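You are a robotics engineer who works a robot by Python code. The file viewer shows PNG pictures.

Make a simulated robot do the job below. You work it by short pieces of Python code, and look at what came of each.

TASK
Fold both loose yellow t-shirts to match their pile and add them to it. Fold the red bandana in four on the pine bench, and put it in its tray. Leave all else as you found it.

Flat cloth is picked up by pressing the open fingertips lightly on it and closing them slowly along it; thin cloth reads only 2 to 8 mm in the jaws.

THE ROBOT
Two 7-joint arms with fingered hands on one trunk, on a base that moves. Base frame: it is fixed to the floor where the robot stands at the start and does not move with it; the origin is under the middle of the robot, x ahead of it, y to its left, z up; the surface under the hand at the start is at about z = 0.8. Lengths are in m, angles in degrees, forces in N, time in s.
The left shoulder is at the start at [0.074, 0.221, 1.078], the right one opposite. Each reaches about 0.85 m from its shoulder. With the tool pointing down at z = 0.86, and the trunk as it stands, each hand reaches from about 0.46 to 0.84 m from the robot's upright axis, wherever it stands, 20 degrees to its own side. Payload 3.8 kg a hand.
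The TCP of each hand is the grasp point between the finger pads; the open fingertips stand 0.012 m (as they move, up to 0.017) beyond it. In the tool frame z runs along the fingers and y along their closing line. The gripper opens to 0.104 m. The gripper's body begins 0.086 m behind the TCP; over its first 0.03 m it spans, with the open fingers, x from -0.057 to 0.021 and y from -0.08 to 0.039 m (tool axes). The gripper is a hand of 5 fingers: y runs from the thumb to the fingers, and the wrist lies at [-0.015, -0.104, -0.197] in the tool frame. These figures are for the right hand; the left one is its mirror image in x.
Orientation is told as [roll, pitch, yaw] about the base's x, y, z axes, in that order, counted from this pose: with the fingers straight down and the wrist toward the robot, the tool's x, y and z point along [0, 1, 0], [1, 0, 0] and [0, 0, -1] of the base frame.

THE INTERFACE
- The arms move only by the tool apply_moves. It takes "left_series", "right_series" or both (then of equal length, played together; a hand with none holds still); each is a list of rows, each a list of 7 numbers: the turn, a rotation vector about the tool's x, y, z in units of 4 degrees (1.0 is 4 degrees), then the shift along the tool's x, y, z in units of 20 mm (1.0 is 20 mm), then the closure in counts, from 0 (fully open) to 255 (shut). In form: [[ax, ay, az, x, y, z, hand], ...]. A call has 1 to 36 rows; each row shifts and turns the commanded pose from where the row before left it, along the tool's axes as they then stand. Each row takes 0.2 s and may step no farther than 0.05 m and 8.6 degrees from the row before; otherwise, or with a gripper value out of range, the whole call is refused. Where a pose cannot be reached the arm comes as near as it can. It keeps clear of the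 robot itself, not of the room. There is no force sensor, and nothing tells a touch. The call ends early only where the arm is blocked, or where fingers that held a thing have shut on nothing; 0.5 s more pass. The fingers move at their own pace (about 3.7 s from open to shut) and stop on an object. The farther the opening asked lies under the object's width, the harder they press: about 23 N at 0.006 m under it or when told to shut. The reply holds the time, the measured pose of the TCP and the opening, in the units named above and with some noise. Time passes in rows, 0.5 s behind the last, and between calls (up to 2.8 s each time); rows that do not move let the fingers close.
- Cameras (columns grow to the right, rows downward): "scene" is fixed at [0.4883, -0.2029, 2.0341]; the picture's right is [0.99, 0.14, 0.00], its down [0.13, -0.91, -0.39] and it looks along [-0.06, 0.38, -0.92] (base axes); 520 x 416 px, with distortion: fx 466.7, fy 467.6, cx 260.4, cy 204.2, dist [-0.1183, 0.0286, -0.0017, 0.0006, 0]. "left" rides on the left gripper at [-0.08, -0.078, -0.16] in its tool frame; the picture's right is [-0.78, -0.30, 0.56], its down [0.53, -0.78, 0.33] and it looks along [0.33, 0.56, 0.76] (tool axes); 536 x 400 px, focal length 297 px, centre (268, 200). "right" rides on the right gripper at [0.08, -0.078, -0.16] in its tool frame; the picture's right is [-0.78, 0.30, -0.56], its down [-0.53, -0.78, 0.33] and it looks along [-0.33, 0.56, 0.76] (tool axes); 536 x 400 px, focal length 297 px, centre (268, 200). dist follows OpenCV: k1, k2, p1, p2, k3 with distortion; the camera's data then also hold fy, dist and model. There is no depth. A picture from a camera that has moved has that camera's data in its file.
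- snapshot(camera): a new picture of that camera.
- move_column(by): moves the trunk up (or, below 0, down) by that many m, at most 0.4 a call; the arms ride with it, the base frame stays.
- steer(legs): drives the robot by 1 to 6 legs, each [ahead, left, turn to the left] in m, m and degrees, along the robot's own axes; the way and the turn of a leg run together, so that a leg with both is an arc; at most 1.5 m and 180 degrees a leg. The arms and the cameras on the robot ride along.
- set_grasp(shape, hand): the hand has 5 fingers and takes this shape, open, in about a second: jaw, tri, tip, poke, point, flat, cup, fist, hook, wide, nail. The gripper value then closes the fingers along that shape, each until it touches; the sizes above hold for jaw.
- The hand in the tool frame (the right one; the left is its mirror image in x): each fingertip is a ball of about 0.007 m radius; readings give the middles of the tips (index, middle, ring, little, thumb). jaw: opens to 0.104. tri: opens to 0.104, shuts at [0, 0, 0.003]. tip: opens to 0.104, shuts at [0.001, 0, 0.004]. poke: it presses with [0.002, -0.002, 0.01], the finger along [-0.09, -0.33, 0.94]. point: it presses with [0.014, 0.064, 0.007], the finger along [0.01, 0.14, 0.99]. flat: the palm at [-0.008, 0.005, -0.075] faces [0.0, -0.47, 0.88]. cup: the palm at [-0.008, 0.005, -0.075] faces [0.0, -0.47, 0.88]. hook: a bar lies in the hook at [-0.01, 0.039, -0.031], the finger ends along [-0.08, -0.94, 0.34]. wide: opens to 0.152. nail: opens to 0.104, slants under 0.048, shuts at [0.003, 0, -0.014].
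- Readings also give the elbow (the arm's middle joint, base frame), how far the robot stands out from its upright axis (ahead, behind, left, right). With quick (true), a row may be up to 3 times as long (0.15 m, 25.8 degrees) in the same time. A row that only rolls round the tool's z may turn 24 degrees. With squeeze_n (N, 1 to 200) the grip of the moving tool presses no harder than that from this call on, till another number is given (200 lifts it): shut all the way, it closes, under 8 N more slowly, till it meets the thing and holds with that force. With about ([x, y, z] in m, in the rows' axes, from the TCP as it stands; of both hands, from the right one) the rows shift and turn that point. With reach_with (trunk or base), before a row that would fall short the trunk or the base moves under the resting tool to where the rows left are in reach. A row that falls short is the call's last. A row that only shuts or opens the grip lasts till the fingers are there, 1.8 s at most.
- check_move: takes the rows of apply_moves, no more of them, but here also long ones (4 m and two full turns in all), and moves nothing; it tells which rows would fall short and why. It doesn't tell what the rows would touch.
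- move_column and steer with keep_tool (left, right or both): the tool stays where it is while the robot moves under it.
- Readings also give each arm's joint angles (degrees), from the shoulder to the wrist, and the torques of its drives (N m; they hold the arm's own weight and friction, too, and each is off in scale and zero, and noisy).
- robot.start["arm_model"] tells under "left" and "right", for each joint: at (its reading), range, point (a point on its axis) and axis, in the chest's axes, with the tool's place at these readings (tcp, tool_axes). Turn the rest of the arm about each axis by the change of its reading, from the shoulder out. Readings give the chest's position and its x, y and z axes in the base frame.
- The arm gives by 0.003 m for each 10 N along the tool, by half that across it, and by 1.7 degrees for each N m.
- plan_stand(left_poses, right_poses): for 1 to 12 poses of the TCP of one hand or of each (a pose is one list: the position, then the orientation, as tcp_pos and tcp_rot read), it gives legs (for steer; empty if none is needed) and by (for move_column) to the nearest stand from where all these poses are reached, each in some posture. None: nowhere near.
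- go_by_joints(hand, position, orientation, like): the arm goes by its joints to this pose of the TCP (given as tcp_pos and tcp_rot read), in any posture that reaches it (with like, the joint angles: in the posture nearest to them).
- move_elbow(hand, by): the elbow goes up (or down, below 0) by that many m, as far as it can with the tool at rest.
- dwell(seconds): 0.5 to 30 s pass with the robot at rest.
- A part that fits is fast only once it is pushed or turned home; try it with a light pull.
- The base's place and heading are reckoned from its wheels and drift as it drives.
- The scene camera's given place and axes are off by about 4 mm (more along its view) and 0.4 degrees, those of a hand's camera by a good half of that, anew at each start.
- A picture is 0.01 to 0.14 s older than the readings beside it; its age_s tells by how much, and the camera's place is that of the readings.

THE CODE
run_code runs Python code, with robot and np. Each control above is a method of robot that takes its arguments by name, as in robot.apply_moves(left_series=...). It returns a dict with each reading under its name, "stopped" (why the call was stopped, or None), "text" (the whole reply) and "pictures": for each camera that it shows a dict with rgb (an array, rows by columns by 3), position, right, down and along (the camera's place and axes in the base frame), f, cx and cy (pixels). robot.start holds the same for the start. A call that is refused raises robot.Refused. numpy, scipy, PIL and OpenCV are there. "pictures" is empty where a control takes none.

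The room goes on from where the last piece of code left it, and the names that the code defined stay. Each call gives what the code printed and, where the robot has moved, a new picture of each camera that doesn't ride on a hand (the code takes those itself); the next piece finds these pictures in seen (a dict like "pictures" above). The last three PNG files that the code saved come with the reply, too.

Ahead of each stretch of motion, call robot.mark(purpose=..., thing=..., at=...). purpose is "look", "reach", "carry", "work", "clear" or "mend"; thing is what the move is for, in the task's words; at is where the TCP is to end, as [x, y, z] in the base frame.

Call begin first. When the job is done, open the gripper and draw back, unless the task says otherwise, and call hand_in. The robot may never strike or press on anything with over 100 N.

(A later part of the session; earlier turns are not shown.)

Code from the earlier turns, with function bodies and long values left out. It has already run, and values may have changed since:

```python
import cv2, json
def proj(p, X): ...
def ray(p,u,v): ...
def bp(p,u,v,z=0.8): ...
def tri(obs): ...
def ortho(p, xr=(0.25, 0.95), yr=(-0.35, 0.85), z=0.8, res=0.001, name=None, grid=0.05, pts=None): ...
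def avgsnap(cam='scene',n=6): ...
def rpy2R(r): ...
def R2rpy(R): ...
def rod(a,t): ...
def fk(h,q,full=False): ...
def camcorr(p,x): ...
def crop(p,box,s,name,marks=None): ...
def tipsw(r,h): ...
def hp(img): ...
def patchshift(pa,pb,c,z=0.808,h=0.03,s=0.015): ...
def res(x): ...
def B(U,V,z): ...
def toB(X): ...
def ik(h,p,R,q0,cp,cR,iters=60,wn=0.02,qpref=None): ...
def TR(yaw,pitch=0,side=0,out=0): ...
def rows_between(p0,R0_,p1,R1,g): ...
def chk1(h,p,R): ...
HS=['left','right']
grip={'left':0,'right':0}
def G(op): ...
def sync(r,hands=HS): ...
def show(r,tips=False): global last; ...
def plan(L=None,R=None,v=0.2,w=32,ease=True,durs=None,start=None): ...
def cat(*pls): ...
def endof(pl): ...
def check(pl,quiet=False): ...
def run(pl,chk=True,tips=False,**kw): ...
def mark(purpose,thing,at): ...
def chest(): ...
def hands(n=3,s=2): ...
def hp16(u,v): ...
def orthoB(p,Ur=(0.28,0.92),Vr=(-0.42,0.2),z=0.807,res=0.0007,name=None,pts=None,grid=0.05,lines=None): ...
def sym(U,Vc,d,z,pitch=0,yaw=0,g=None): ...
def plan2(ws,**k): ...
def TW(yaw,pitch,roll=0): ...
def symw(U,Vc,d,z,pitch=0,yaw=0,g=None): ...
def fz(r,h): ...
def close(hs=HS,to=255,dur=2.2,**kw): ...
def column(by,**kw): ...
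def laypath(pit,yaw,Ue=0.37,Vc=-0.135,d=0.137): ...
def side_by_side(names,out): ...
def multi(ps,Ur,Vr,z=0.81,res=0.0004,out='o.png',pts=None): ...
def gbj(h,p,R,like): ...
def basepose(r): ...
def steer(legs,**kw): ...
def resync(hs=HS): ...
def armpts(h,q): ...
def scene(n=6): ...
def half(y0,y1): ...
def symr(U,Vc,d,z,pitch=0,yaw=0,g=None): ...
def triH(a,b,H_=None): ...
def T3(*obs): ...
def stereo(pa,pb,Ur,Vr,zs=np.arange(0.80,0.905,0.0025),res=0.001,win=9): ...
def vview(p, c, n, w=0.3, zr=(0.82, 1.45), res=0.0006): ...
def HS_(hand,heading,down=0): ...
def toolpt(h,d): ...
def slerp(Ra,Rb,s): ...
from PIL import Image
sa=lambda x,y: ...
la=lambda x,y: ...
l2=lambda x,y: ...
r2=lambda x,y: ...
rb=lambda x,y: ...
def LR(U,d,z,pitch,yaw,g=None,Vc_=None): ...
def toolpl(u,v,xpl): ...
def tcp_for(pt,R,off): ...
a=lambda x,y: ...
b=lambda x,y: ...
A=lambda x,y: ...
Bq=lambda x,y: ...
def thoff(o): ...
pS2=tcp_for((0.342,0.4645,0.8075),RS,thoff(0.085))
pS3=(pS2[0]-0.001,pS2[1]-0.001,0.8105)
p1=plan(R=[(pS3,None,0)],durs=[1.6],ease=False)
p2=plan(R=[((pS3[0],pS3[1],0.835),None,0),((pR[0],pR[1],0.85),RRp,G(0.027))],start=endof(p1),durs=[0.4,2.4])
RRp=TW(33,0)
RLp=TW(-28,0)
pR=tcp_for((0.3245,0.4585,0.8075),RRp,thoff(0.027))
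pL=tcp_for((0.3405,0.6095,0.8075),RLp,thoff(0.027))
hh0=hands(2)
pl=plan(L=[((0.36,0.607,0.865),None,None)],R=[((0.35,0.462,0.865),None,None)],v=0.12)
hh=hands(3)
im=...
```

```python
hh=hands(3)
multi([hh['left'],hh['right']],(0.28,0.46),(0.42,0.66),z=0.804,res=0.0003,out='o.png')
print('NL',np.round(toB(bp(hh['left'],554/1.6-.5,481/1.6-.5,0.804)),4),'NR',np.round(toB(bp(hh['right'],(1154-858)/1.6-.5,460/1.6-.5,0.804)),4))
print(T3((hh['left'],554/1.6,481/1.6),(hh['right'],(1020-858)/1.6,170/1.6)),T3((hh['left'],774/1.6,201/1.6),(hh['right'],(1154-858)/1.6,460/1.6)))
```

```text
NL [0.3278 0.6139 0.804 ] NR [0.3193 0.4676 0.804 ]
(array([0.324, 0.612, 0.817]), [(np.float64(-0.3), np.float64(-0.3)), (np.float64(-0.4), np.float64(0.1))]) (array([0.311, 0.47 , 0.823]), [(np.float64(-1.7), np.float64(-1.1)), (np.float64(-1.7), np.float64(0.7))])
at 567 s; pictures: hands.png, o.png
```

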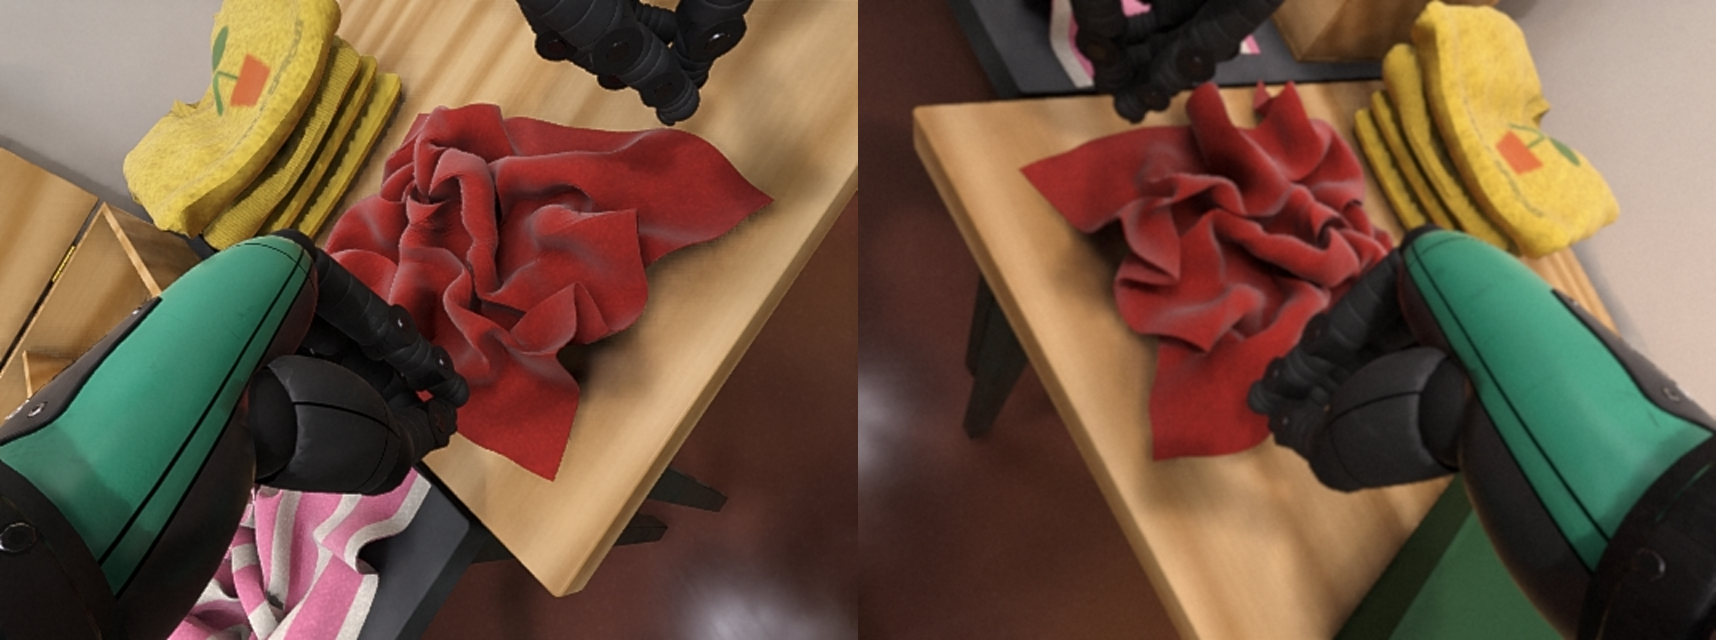

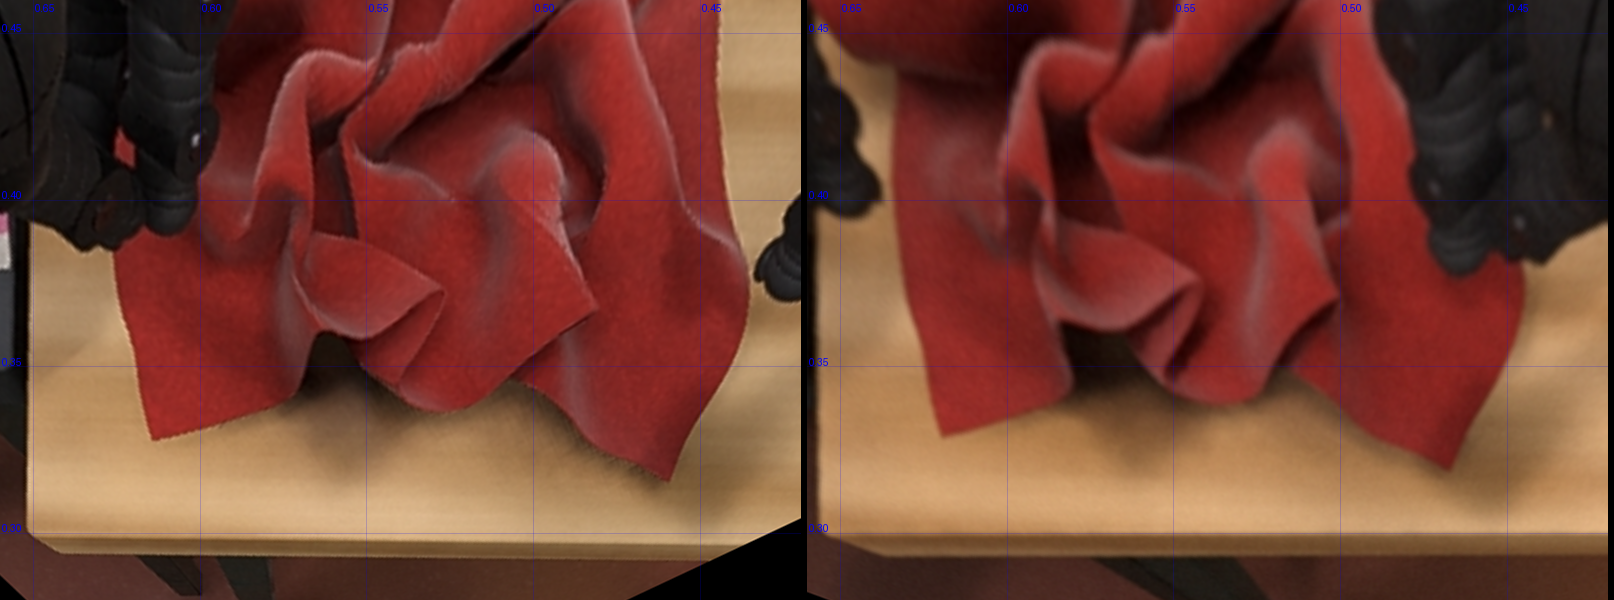

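```python
OP=0.036
RRp=TW(15,2); RLp=TW(-18,2)
pR=tcp_for((0.3290,0.4708,0.807),RRp,thoff(OP)); pL=tcp_for((0.3365,0.6087,0.807),RLp,thoff(OP))
print(pL,pR)
mark('mend','red bandana',pR)
pl=plan(L=[((pL[0],pL[1]+0.022,0.865),None,G(OP)),(None,None,None)],
        R=[((pR[0],pR[1],0.83),RRp,G(OP)),(pR,None,None)],v=0.08,durs=[1.5,0.5])
run(pl,tips=True)
hh0=hands(2)
close(['right'],dur=2.2)
hh=hands(2)
im=np.hstack([cv2.resize(q['right']['rgb'][170:350,160:340],None,fx=4,fy=4,interpolation=cv2.INTER_CUBIC) for q in (hh0,hh)]); Image.fromarray(im).save('a.png')
```

```text
(np.float64(0.36206330909451406), np.float64(0.6003939773743027), np.float64(0.8109404588920248)) (np.float64(0.35496297910453334), np.float64(0.47775675928416583), np.float64(0.8109404588920248))
t 570.1 stopped None chest [-0.1751, 0.4818, 1.0866] base [-0.2101, 0.4752, 10.5]
  left B [0.3625 0.6243 0.8647] err mm [ 0.5  1.9 -0.3] deg [-0.   0.2  0.5] gap 0.0348 q [62.2, 56.4, -49.8, 129.1, 55.0, -76.0, 34.3] tq [10.34, 3.26, 6.65, 2.05, -0.42, 0.61, 0.18]
     tips [[-0.006, 0.0251, 0.0042], [0.0107, 0.0247, 0.0039], [0.0282, 0.0263, 0.0001], [0.0425, 0.027, -0.0126], [-0.0003, -0.0259, 0.0031]]
  right B [0.3558 0.4786 0.8134] err mm [0.8 0.8 2.5] deg [-0.4  0.  -0. ] gap 0.0343 q [81.6, 41.0, -82.7, 125.3, 36.3, -78.6, 69.9] tq [10.53, -0.56, 3.85, 2.57, -0.71, 0.31, -0.02]
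     tips [[0.0064, 0.0249, 0.0035], [-0.0113, 0.0243, 0.0043], [-0.0284, 0.0249, -0.0001], [-0.043, 0.0271, -0.0109], [0.0002, -0.0257, 0.003]]
t 573.5 stopped None chest [-0.175, 0.4819, 1.0866] base [-0.2102, 0.4752, 10.5]
  left B [0.3626 0.6244 0.8645] err mm [ 0.6  2.  -0.5] deg [-0.   0.2  0.5] gap 0.0348 q [62.2, 56.4, -49.8, 129.1, 55.0, -76.0, 34.3] tq [10.57, 3.02, 6.73, 2.22, -0.38, 0.59, 0.17]
     tips [[-0.006, 0.0251, 0.0042], [0.0107, 0.0247, 0.0039], [0.0282, 0.0263, 0.0001], [0.0425, 0.027, -0.0126], [-0.0003, -0.0259, 0.0031]]
  right B [0.3555 0.4785 0.8122] err mm [0.5 0.8 1.3] deg [-0.4  0.  -0. ] gap 0.0053 q [81.5, 41.0, -82.8, 125.3, 36.2, -78.6, 69.9] tq [11.79, -0.34, 4.8, 3.16, -0.78, 0.22, 0.0]
     tips [[0.0057, 0.0113, 0.004], [-0.0116, 0.009, 0.002], [-0.0274, 0.0063, -0.0003], [-0.0429, 0.0086, -0.0124], [0.0003, -0.0015, -0.0003]]
at 574 s; pictures: scene, hands.png, a.png
```

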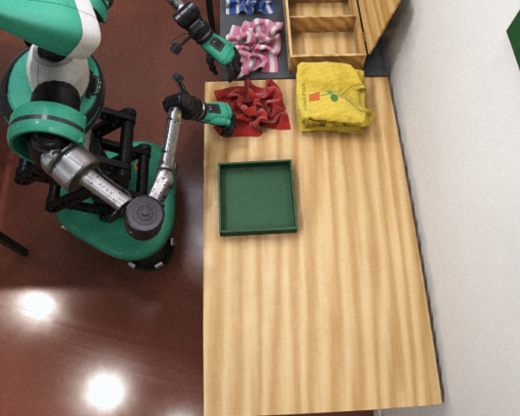

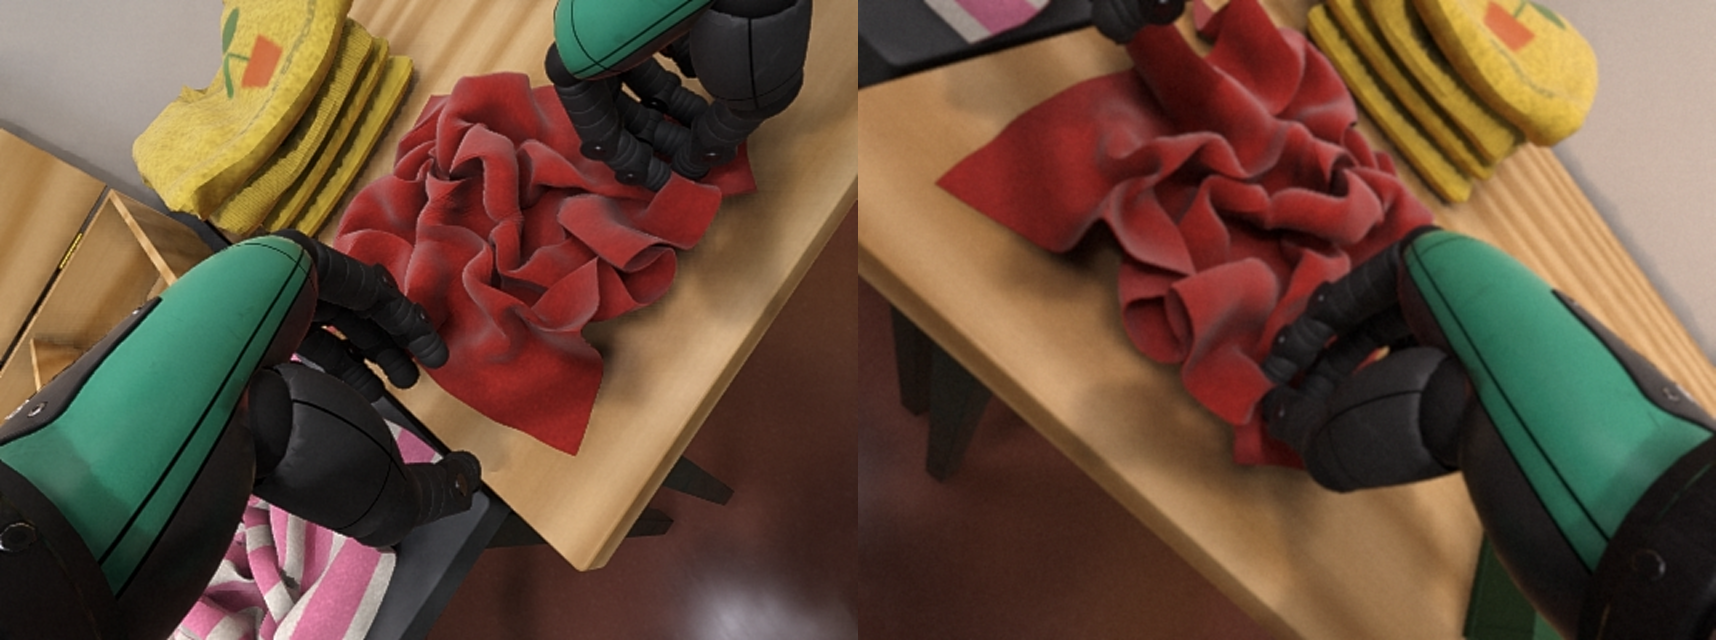

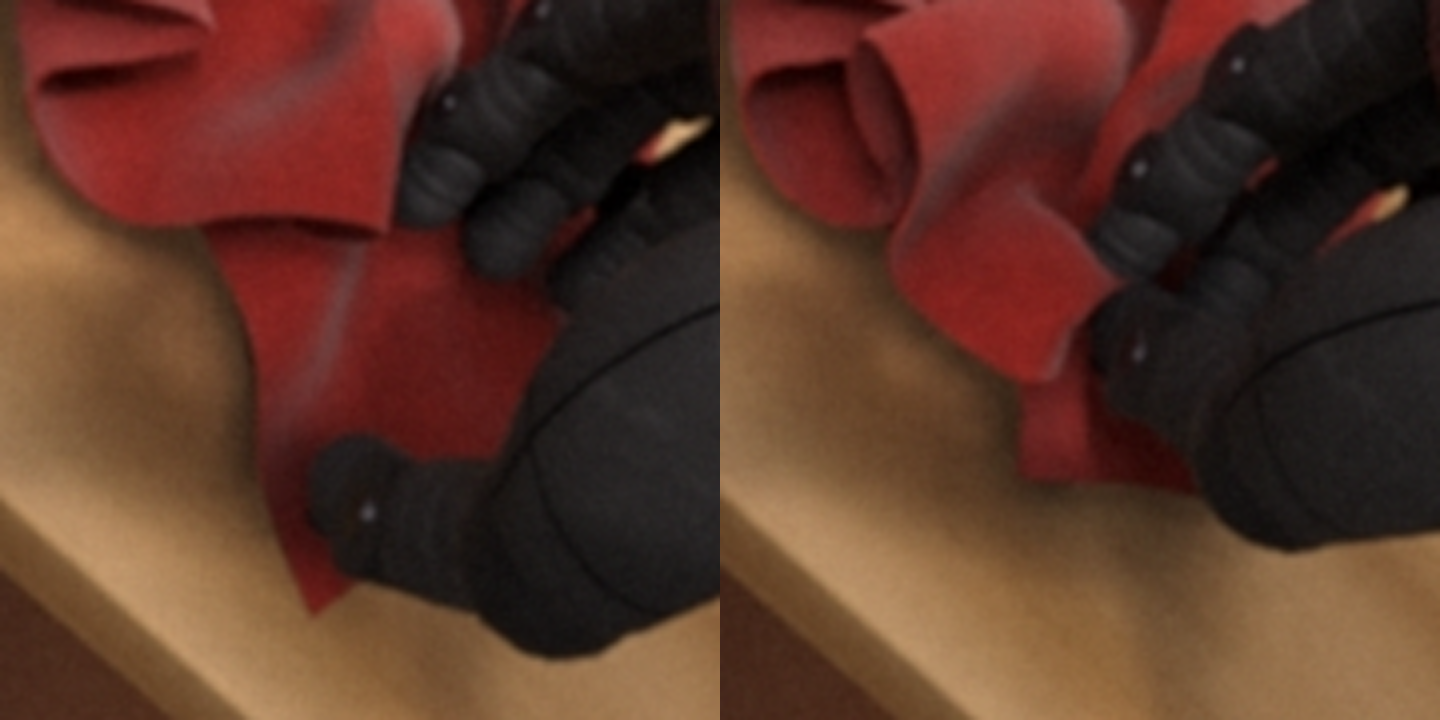

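```python
mark('carry','red bandana',(0.355,0.445,0.865))
pl=plan(R=[((0.355,0.47,0.835),None,None),((0.355,0.445,0.865),None,None)],v=0.1)
run(pl,tips=True)
hh=hands(3); s=scene(4)
crop(hh['left'],(300,0,536,160),6,'a.png'); crop(s,(190,80,300,160),10,'c.png')
```

```text
t 575.5 stopped None chest [-0.1748, 0.4819, 1.0866] base [-0.2102, 0.4752, 10.5]
  left B [0.3627 0.6244 0.8644] err mm [ 0.7  2.  -0.6] deg [-0.   0.2  0.5] gap 0.0348 q [62.2, 56.4, -49.8, 129.1, 55.0, -75.9, 34.3] tq [10.77, 2.87, 6.69, 2.21, -0.39, 0.54, 0.18]
     tips [[-0.006, 0.0251, 0.0042], [0.0107, 0.0247, 0.0039], [0.0282, 0.0263, 0.0001], [0.0425, 0.027, -0.0126], [-0.0003, -0.0259, 0.0031]]
  right B [0.3551 0.4452 0.8661] err mm [0.1 0.2 1.1] deg [-0.4  0.  -0. ] gap 0.0024 q [86.4, 48.0, -77.5, 130.0, 46.0, -80.1, 65.7] tq [12.08, 0.02, 5.16, 2.41, -0.75, 0.33, 0.0]
     tips [[0.0044, 0.011, 0.004], [-0.0123, 0.0075, 0.0037], [-0.0278, 0.004, 0.0001], [-0.0432, 0.0056, -0.0117], [0.0005, 0.0006, 0.0004]]
at 576 s; pictures: scene, hands.png, a.png, c.png
```

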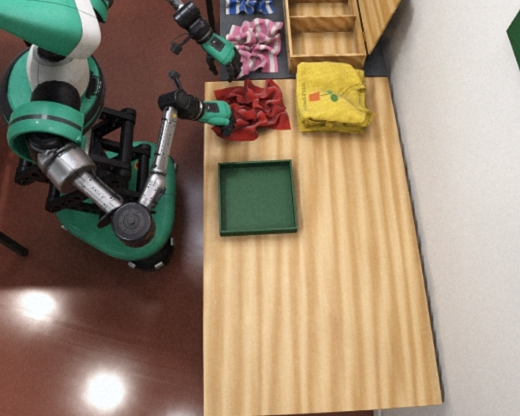

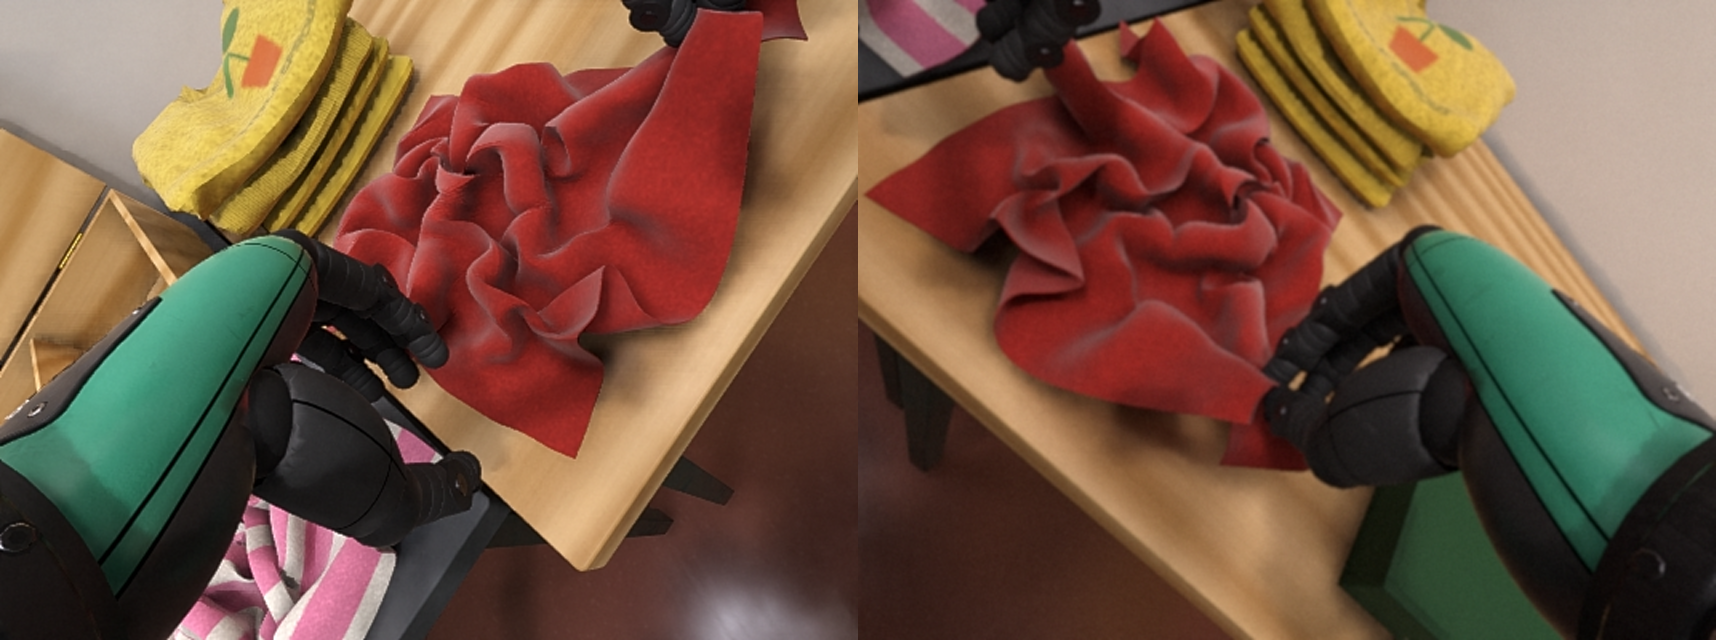

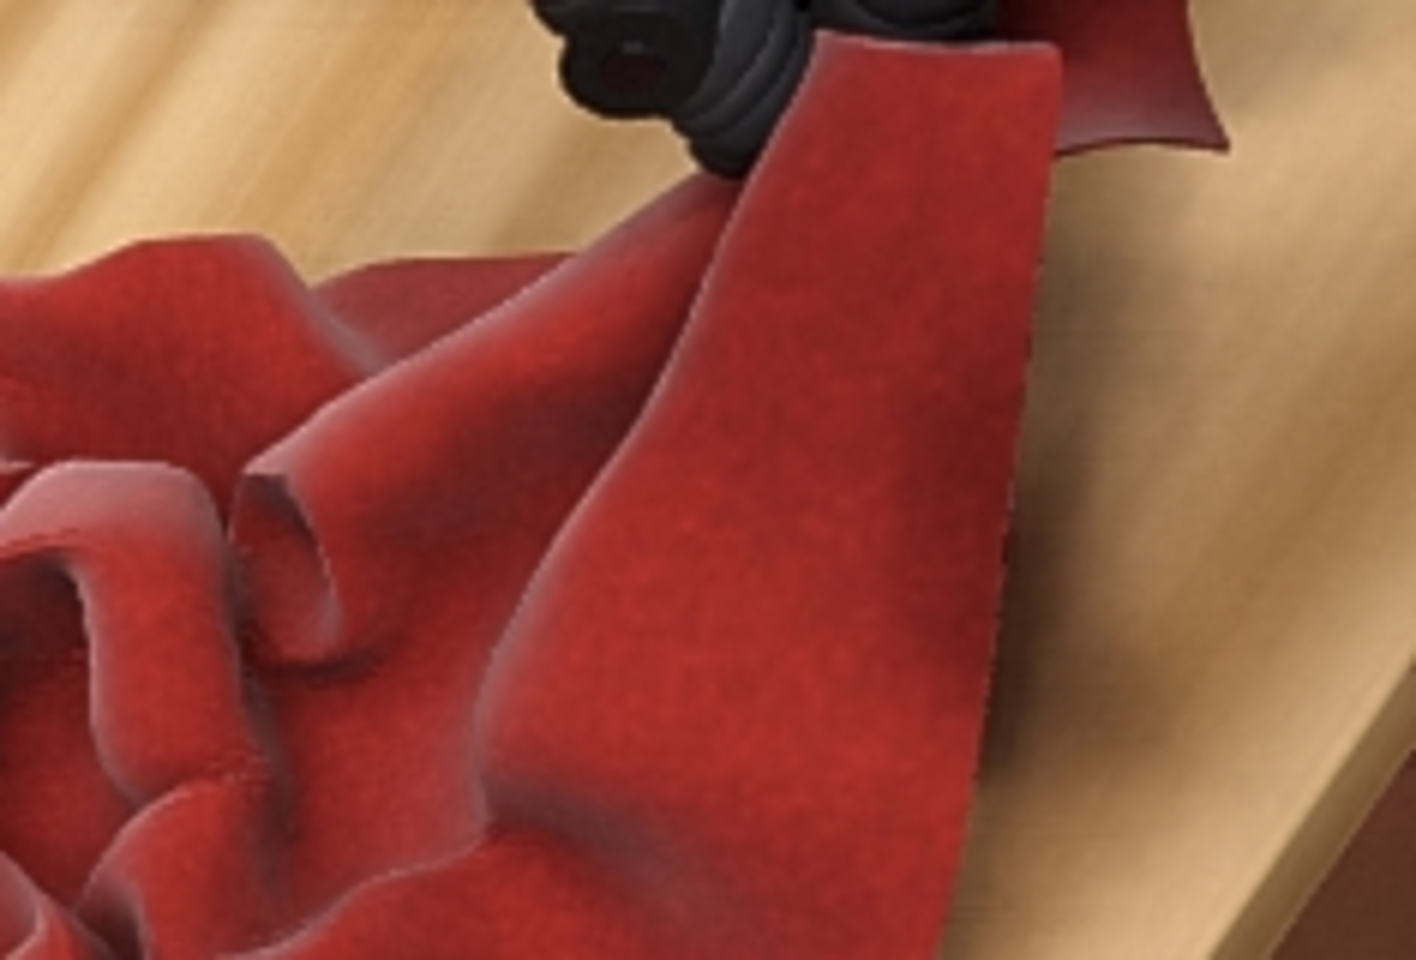

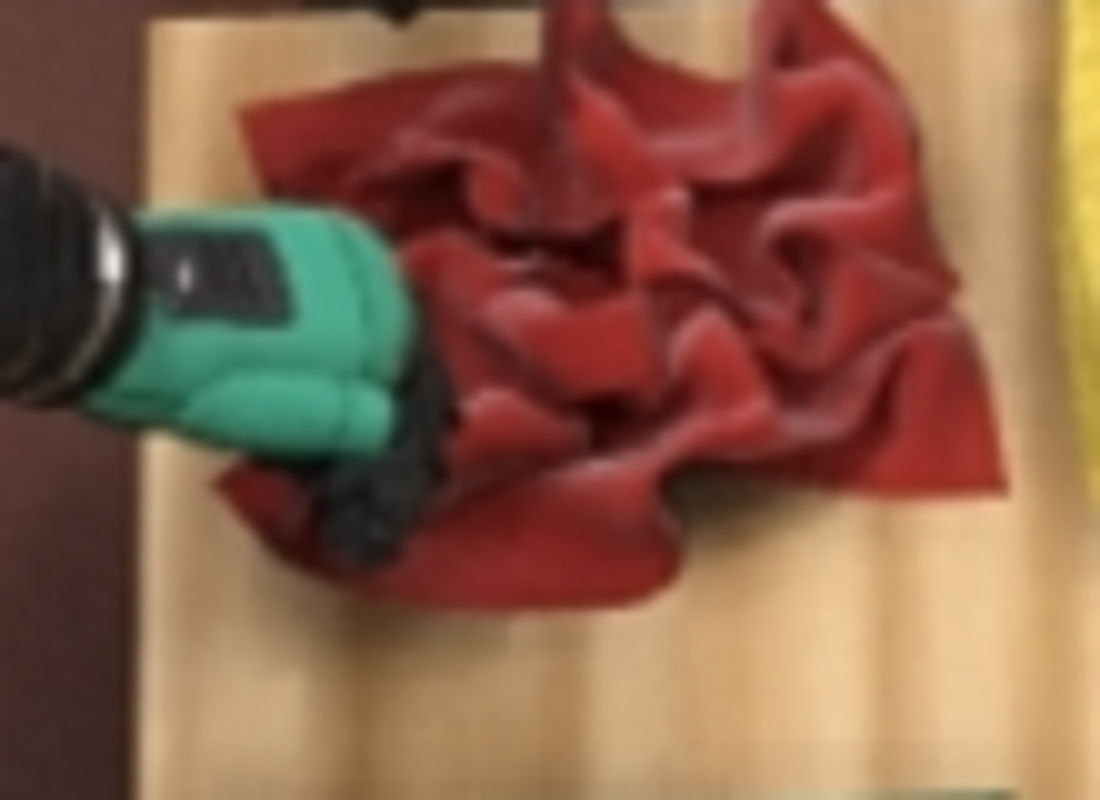

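```python
print('tip',T3((hh['left'],300+1229/6,151/6),(hh['right'],(1220-858)/1.6,465/1.6),(s,190+215/10,80+487/10)))
print('tip LR',T3((hh['left'],300+1229/6,151/6),(hh['right'],(1220-858)/1.6,465/1.6)))
print('edge at fold',T3((hh['left'],300+1058/6,48/6),(hh['right'],(1252-858)/1.6,424/1.6)))
print('NL',T3((hh['left'],576/1.6,458/1.6),(hh['right'],(866-858)/1.6,194/1.6)), np.round(toB(bp(hh['left'],576/1.6-.5,458/1.6-.5,0.804)),4))
crop(hh['right'],(170,190,330,330),7,'b.png')
multi([s,hh['left'],hh['right']],(0.28,0.58),(0.38,0.66),z=0.804,res=0.0005,out='o.png')
```

```text
tip (array([0.329, 0.442, 0.849]), [(np.float64(-11.6), np.float64(8.0)), (np.float64(5.3), np.float64(5.9)), (np.float64(-1.1), np.float64(-0.3))])
tip LR (array([0.319, 0.454, 0.869]), [(np.float64(-2.5), np.float64(-1.1)), (np.float64(-1.8), np.float64(1.8))])
edge at fold (array([0.33 , 0.458, 0.884]), [(np.float64(-2.8), np.float64(-1.5)), (np.float64(-2.2), np.float64(2.0))])
NL (array([0.324, 0.613, 0.817]), [(np.float64(-1.3), np.float64(-1.0)), (np.float64(-1.8), np.float64(1.0))]) [0.3271 0.6147 0.804 ]
at 576 s; pictures: b.png, o.png
```

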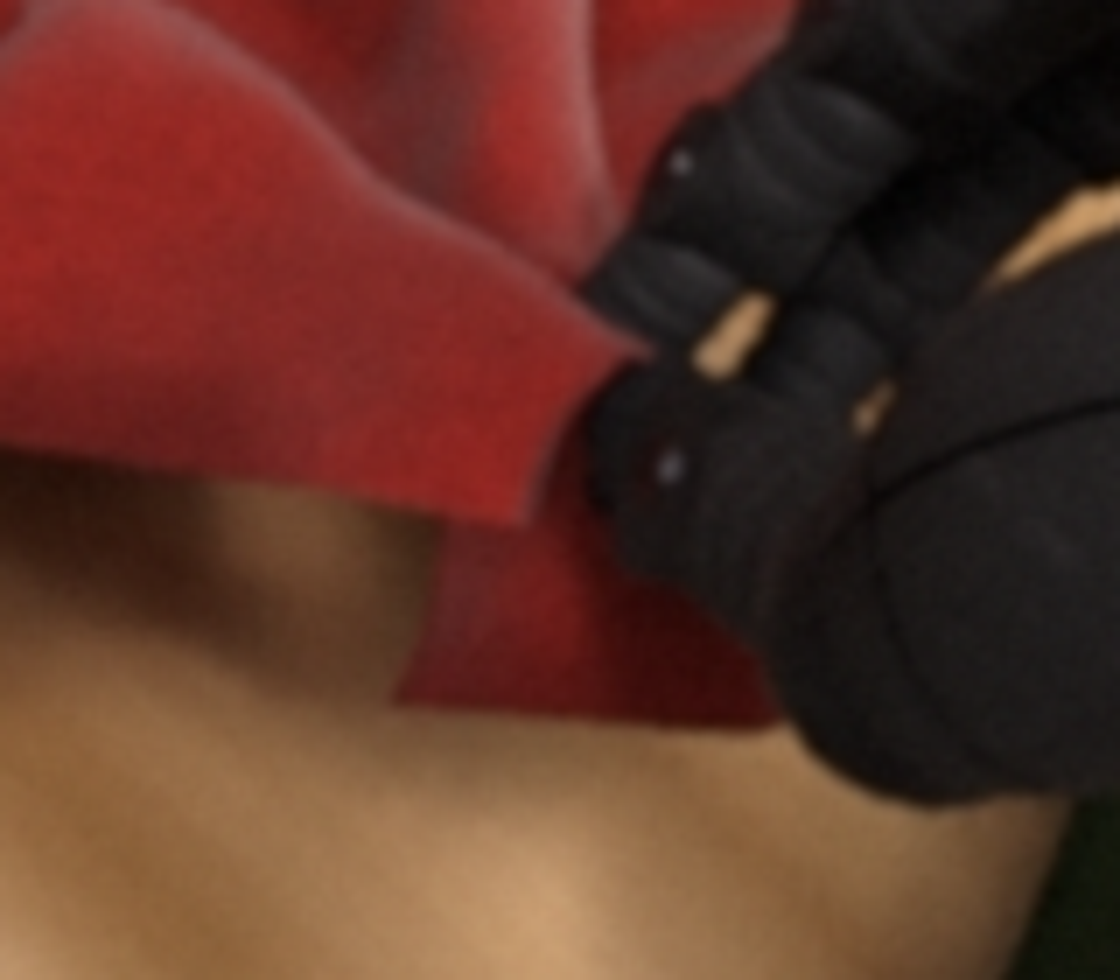

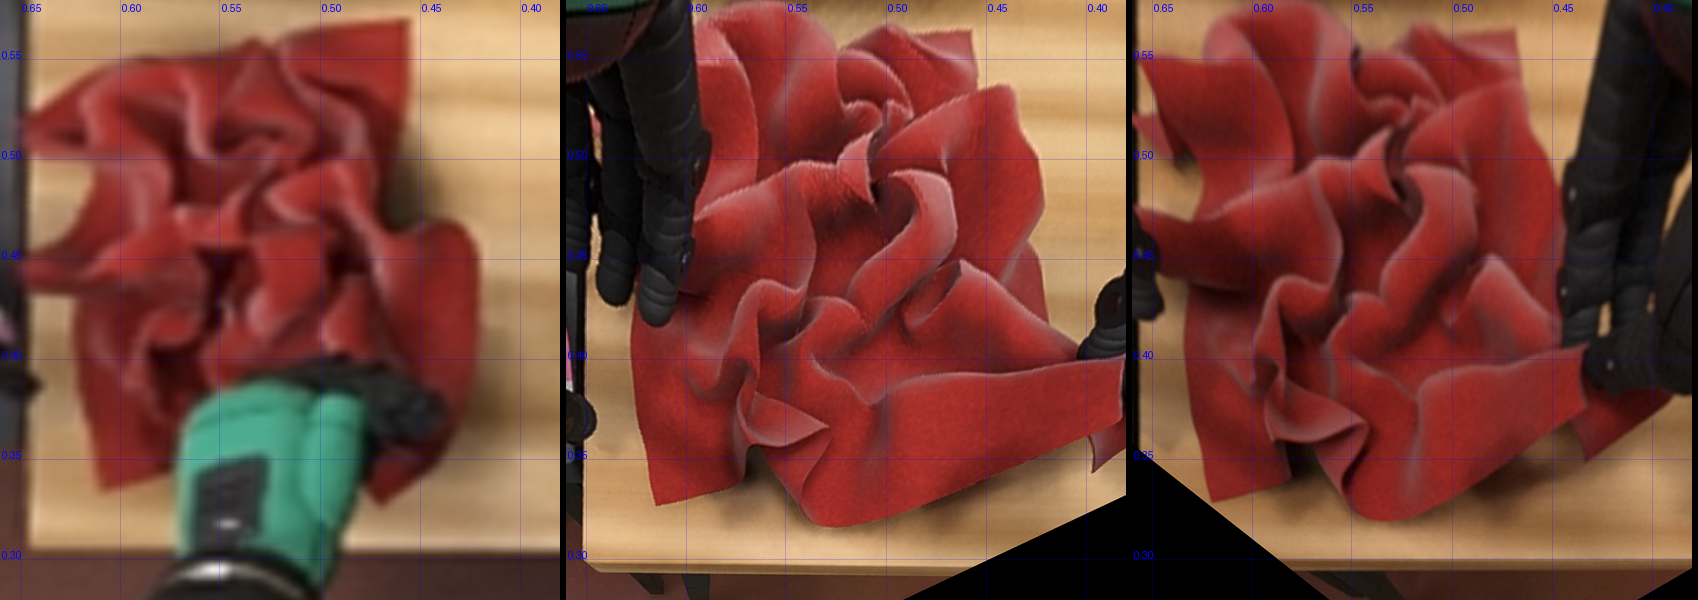

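```python
mark('mend','red bandana',(0.36,0.42,0.85))
pL=tcp_for((0.3355,0.6095,0.807),RLp,thoff(OP))
pl=plan(L=[((pL[0],pL[1]+0.008,0.835),RLp,None),(pL,None,None)],
        R=[((0.365,0.418,0.848),None,None),((0.365,0.418,0.852),None,G(OP))],v=0.08,durs=[0.8,1.4])
run(pl,tips=True)
hh=hands(3); s=scene(4)
multi([s,hh['left'],hh['right']],(0.28,0.50),(0.36,0.66),z=0.804,res=0.0005,out='o.png')
```

```text
t 578.9 stopped None chest [-0.1755, 0.4817, 1.0866] base [-0.2102, 0.4752, 10.5]
  left B [0.3613 0.6028 0.8137] err mm [0.2 1.7 2.8] deg [-0.   0.1  0.5] gap 0.0359 q [56.6, 51.3, -55.7, 129.5, 36.9, -77.0, 48.6] tq [8.75, 2.32, 4.4, 2.01, -0.24, 0.23, 0.13]
     tips [[-0.006, 0.0251, 0.0042], [0.0107, 0.0247, 0.0039], [0.0282, 0.0263, 0.0001], [0.0425, 0.027, -0.0126], [0.0008, -0.0266, 0.0031]]
  right B [0.3642 0.4186 0.8524] err mm [-0.8  0.6  0.4] deg [-0.4  0.  -0.1] gap 0.0348 q [84.3, 53.0, -77.4, 129.5, 45.6, -75.5, 62.3] tq [11.73, 0.86, 5.26, 2.73, -0.79, 0.41, 0.01]
     tips [[0.0062, 0.0244, 0.0034], [-0.0114, 0.025, 0.0031], [-0.028, 0.0252, -0.0004], [-0.0428, 0.0268, -0.0117], [0.0003, -0.0264, 0.0025]]
at 579 s; pictures: scene, hands.png, o.png
```

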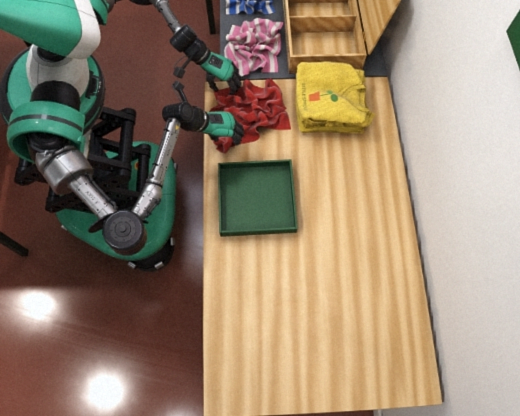

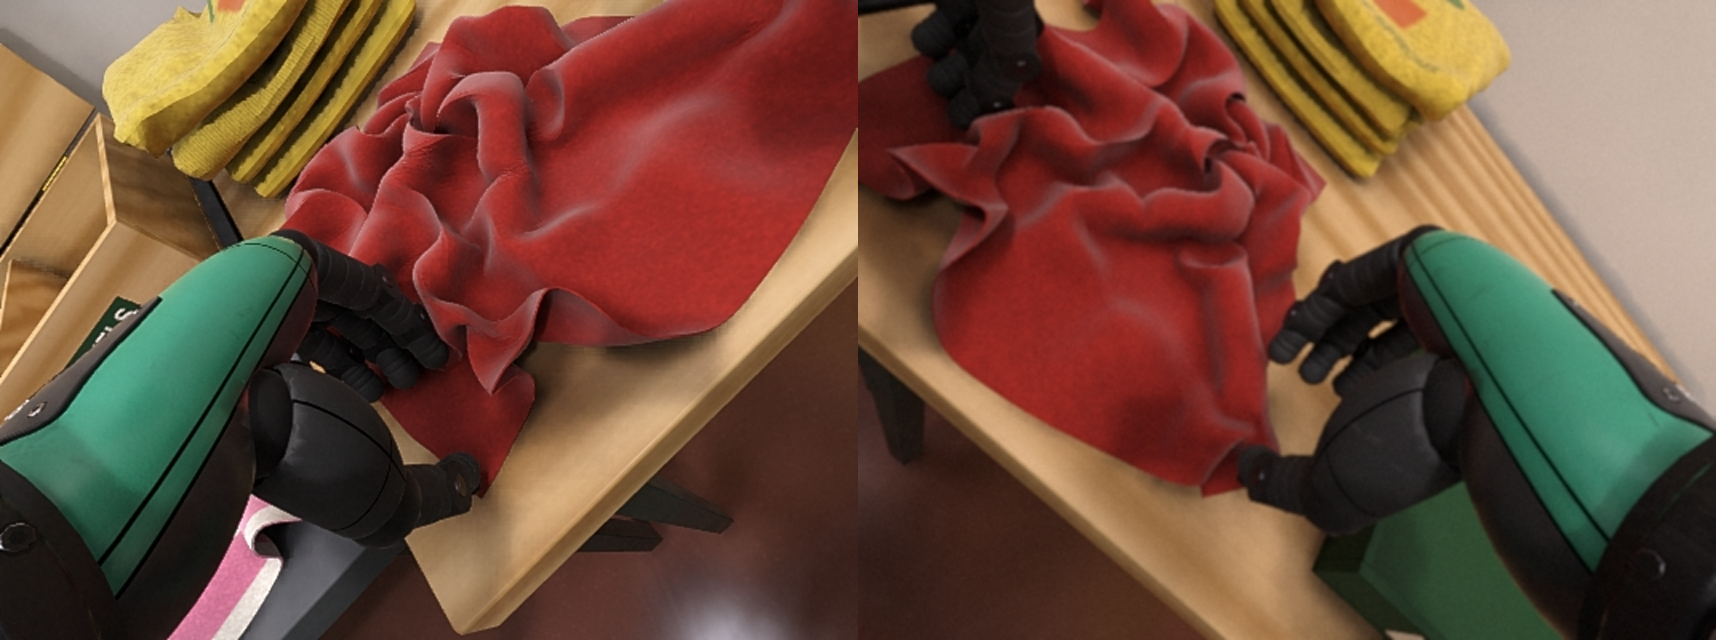

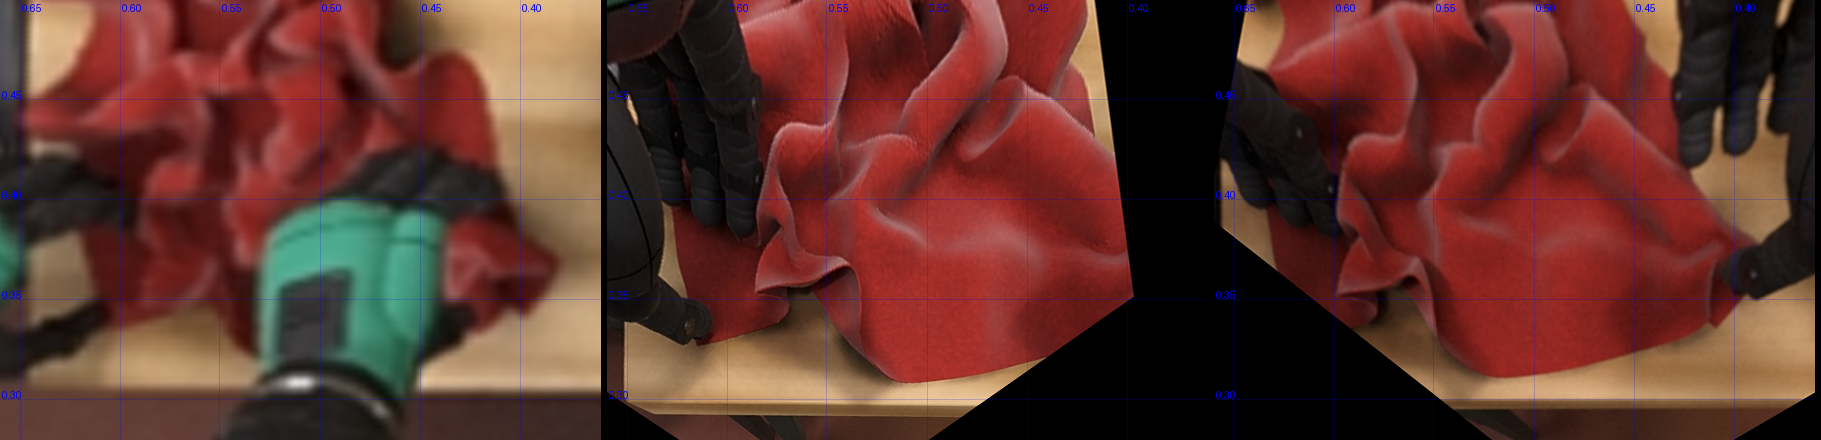

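```python
crop(hh['right'],(170,220,300,330),9,'b.png'); crop(hh['left'],(220,150,380,330),6,'a.png'); crop(s,(205,125,255,165),20,'c.png')
```

```text
at 579 s; pictures: b.png, a.png, c.png
```

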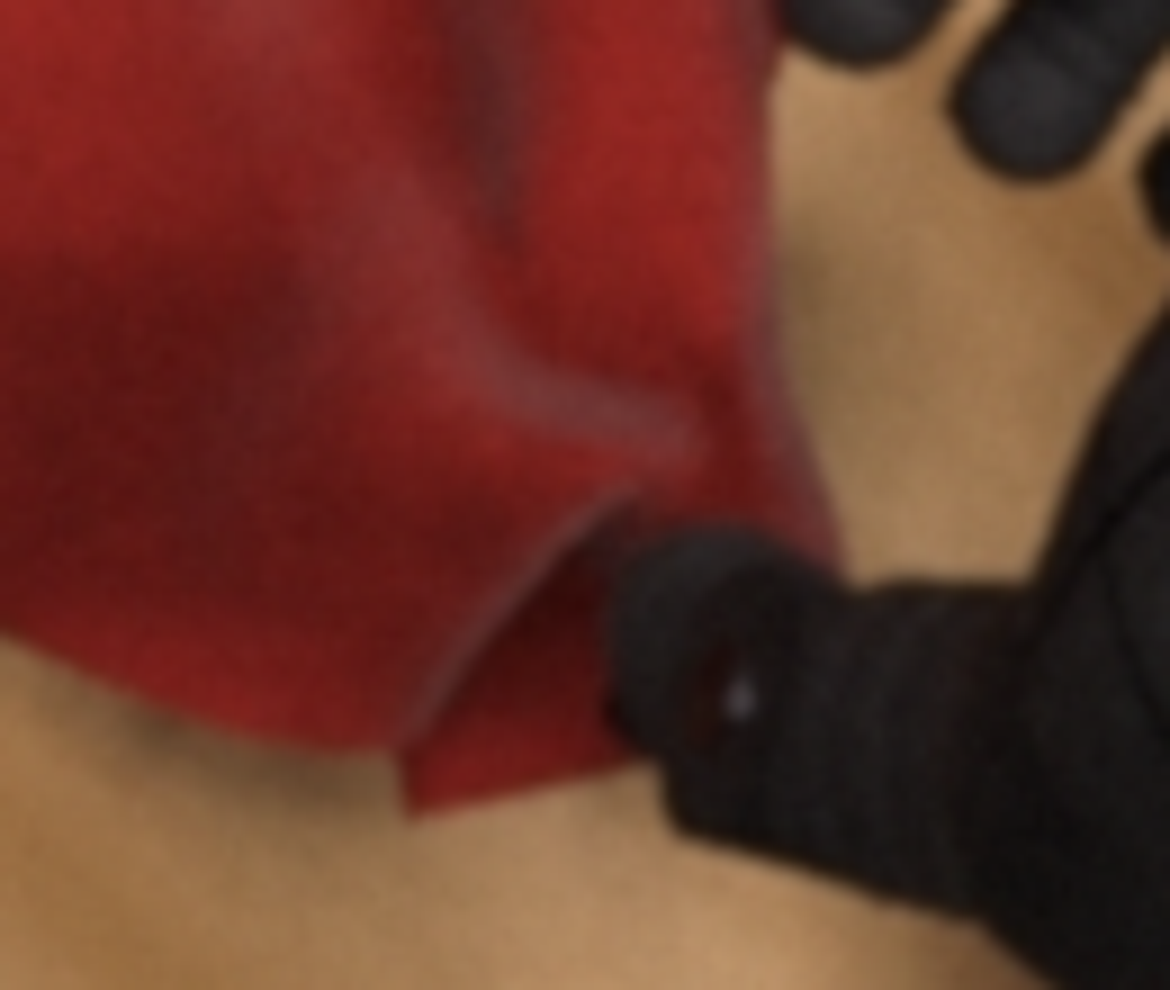

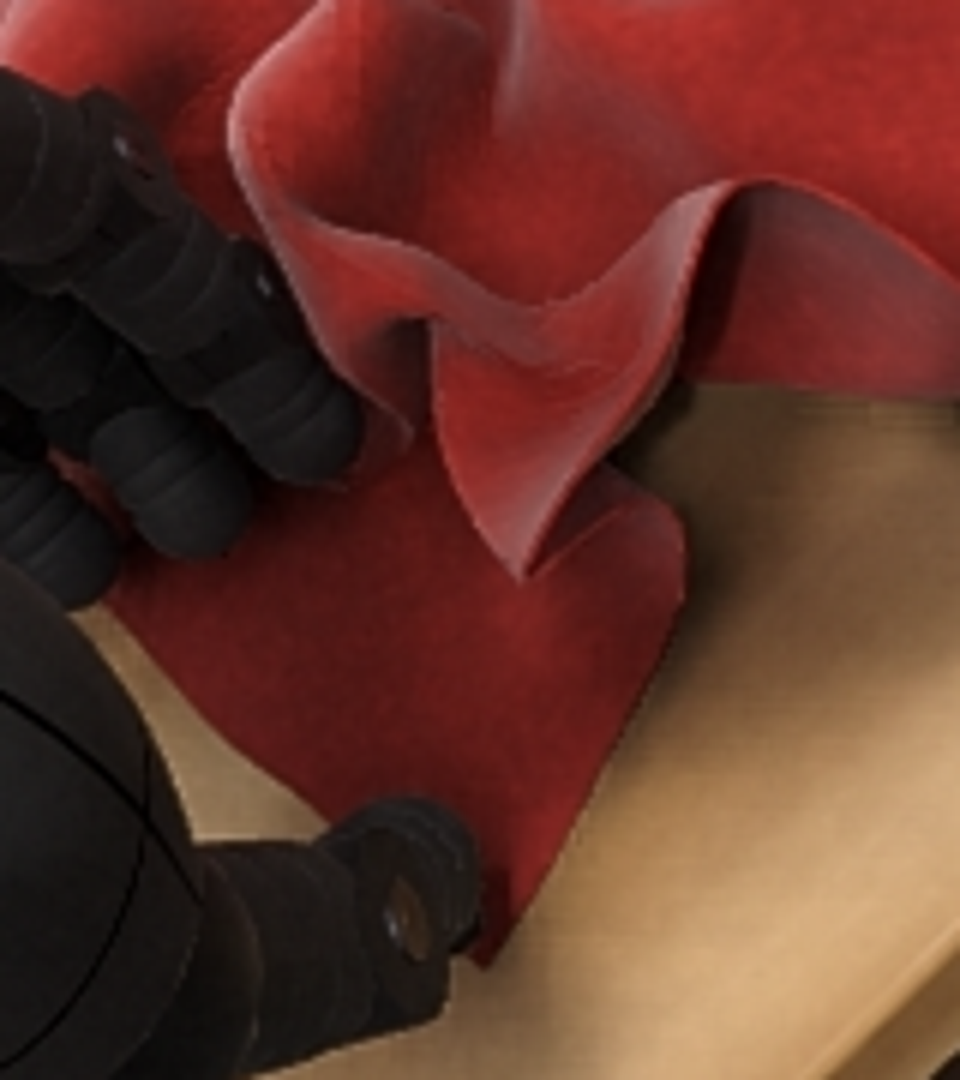

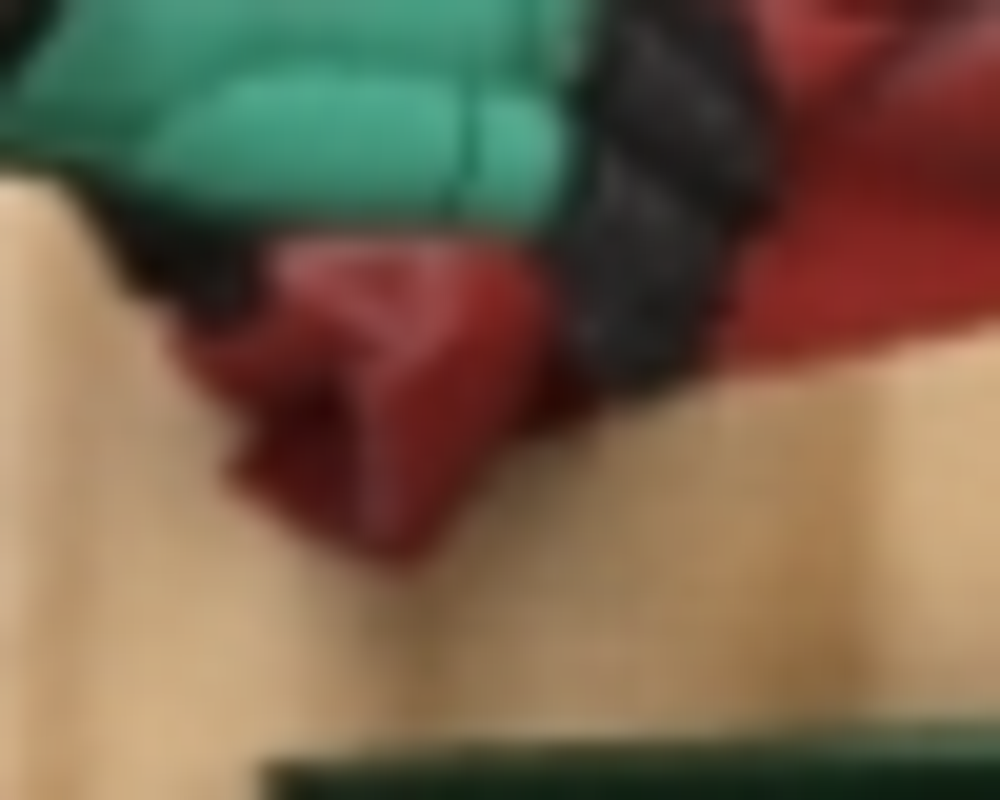

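```python
for nm,(u,v),z in [('tip',(410,822),0.804),('pleat end',(400,745),0.812),('pleat top',(630,490),0.82),('edge',(650,765),0.806),('arch',(845,585),0.82),('ridge',(765,300),0.825)]:
    print(nm,np.round(toB(bp(hh['right'],170+u/9-.5,220+v/9-.5,z)),4))
for nm,(u,v),z in [('tip',(226,470),0.804),('a',(168,340),0.812),('arch top',(400,570),0.815),('arch foot',(510,445),0.804),('e',(700,385),0.804),('e2',(990,325),0.804)]:
    print('scene',nm,np.round(toB(bp(s,205+u/20-.5,125+v/20-.5,z)),4))
mark('reach','red bandana',(pL[0],pL[1]+0.006,pL[2]))
pl=plan(L=[((pL[0],pL[1]+0.006,pL[2]),None,255)],durs=[2.2],ease=False)
run(pl,chk=False,tips=True)
hh=hands(3); crop(hh['left'],(220,150,380,330),6,'a.png')
```

```text
tip [0.3361 0.4088 0.804 ]
pleat end [0.3369 0.4155 0.812 ]
pleat top [0.3614 0.4146 0.82  ]
edge [0.352  0.3951 0.806 ]
arch [0.3688 0.3945 0.82  ]
ridge [0.3797 0.416  0.825 ]
scene tip [0.3423 0.3988 0.804 ]
scene a [0.3344 0.4169 0.812 ]
scene arch top [0.369  0.3744 0.815 ]
scene arch foot [0.3851 0.4011 0.804 ]
scene e [0.414  0.4102 0.804 ]
scene e2 [0.4581 0.4187 0.804 ]
t 582.5 stopped None chest [-0.1752, 0.4816, 1.0866] base [-0.2101, 0.4752, 10.5]
  left B [0.3606 0.6083 0.8122] err mm [-0.5  1.1  1.3] deg [-0.2  0.1  0.5] gap 0.0077 q [55.9, 52.7, -55.3, 130.1, 36.9, -76.0, 48.5] tq [8.52, 3.66, 4.46, 2.34, -0.09, -0.2, 0.1]
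     tips [[-0.0062, 0.011, 0.0036], [0.011, 0.01, 0.0027], [0.0266, 0.0077, 0.0], [0.043, 0.0107, -0.0122], [-0.0013, -0.002, 0.0005]]
  right B [0.3645 0.4183 0.8524] err mm [-0.5  0.3  0.4] deg [-0.4  0.  -0. ] gap 0.035 q [84.3, 53.0, -77.4, 129.5, 45.6, -75.5, 62.3] tq [11.44, 0.4, 5.2, 2.51, -0.79, 0.42, 0.01]
     tips [[0.0062, 0.0244, 0.0034], [-0.0114, 0.025, 0.0031], [-0.028, 0.0252, -0.0004], [-0.0428, 0.0268, -0.0117], [0.0003, -0.0264, 0.0025]]
at 582 s; pictures: scene, hands.png, a.png
```

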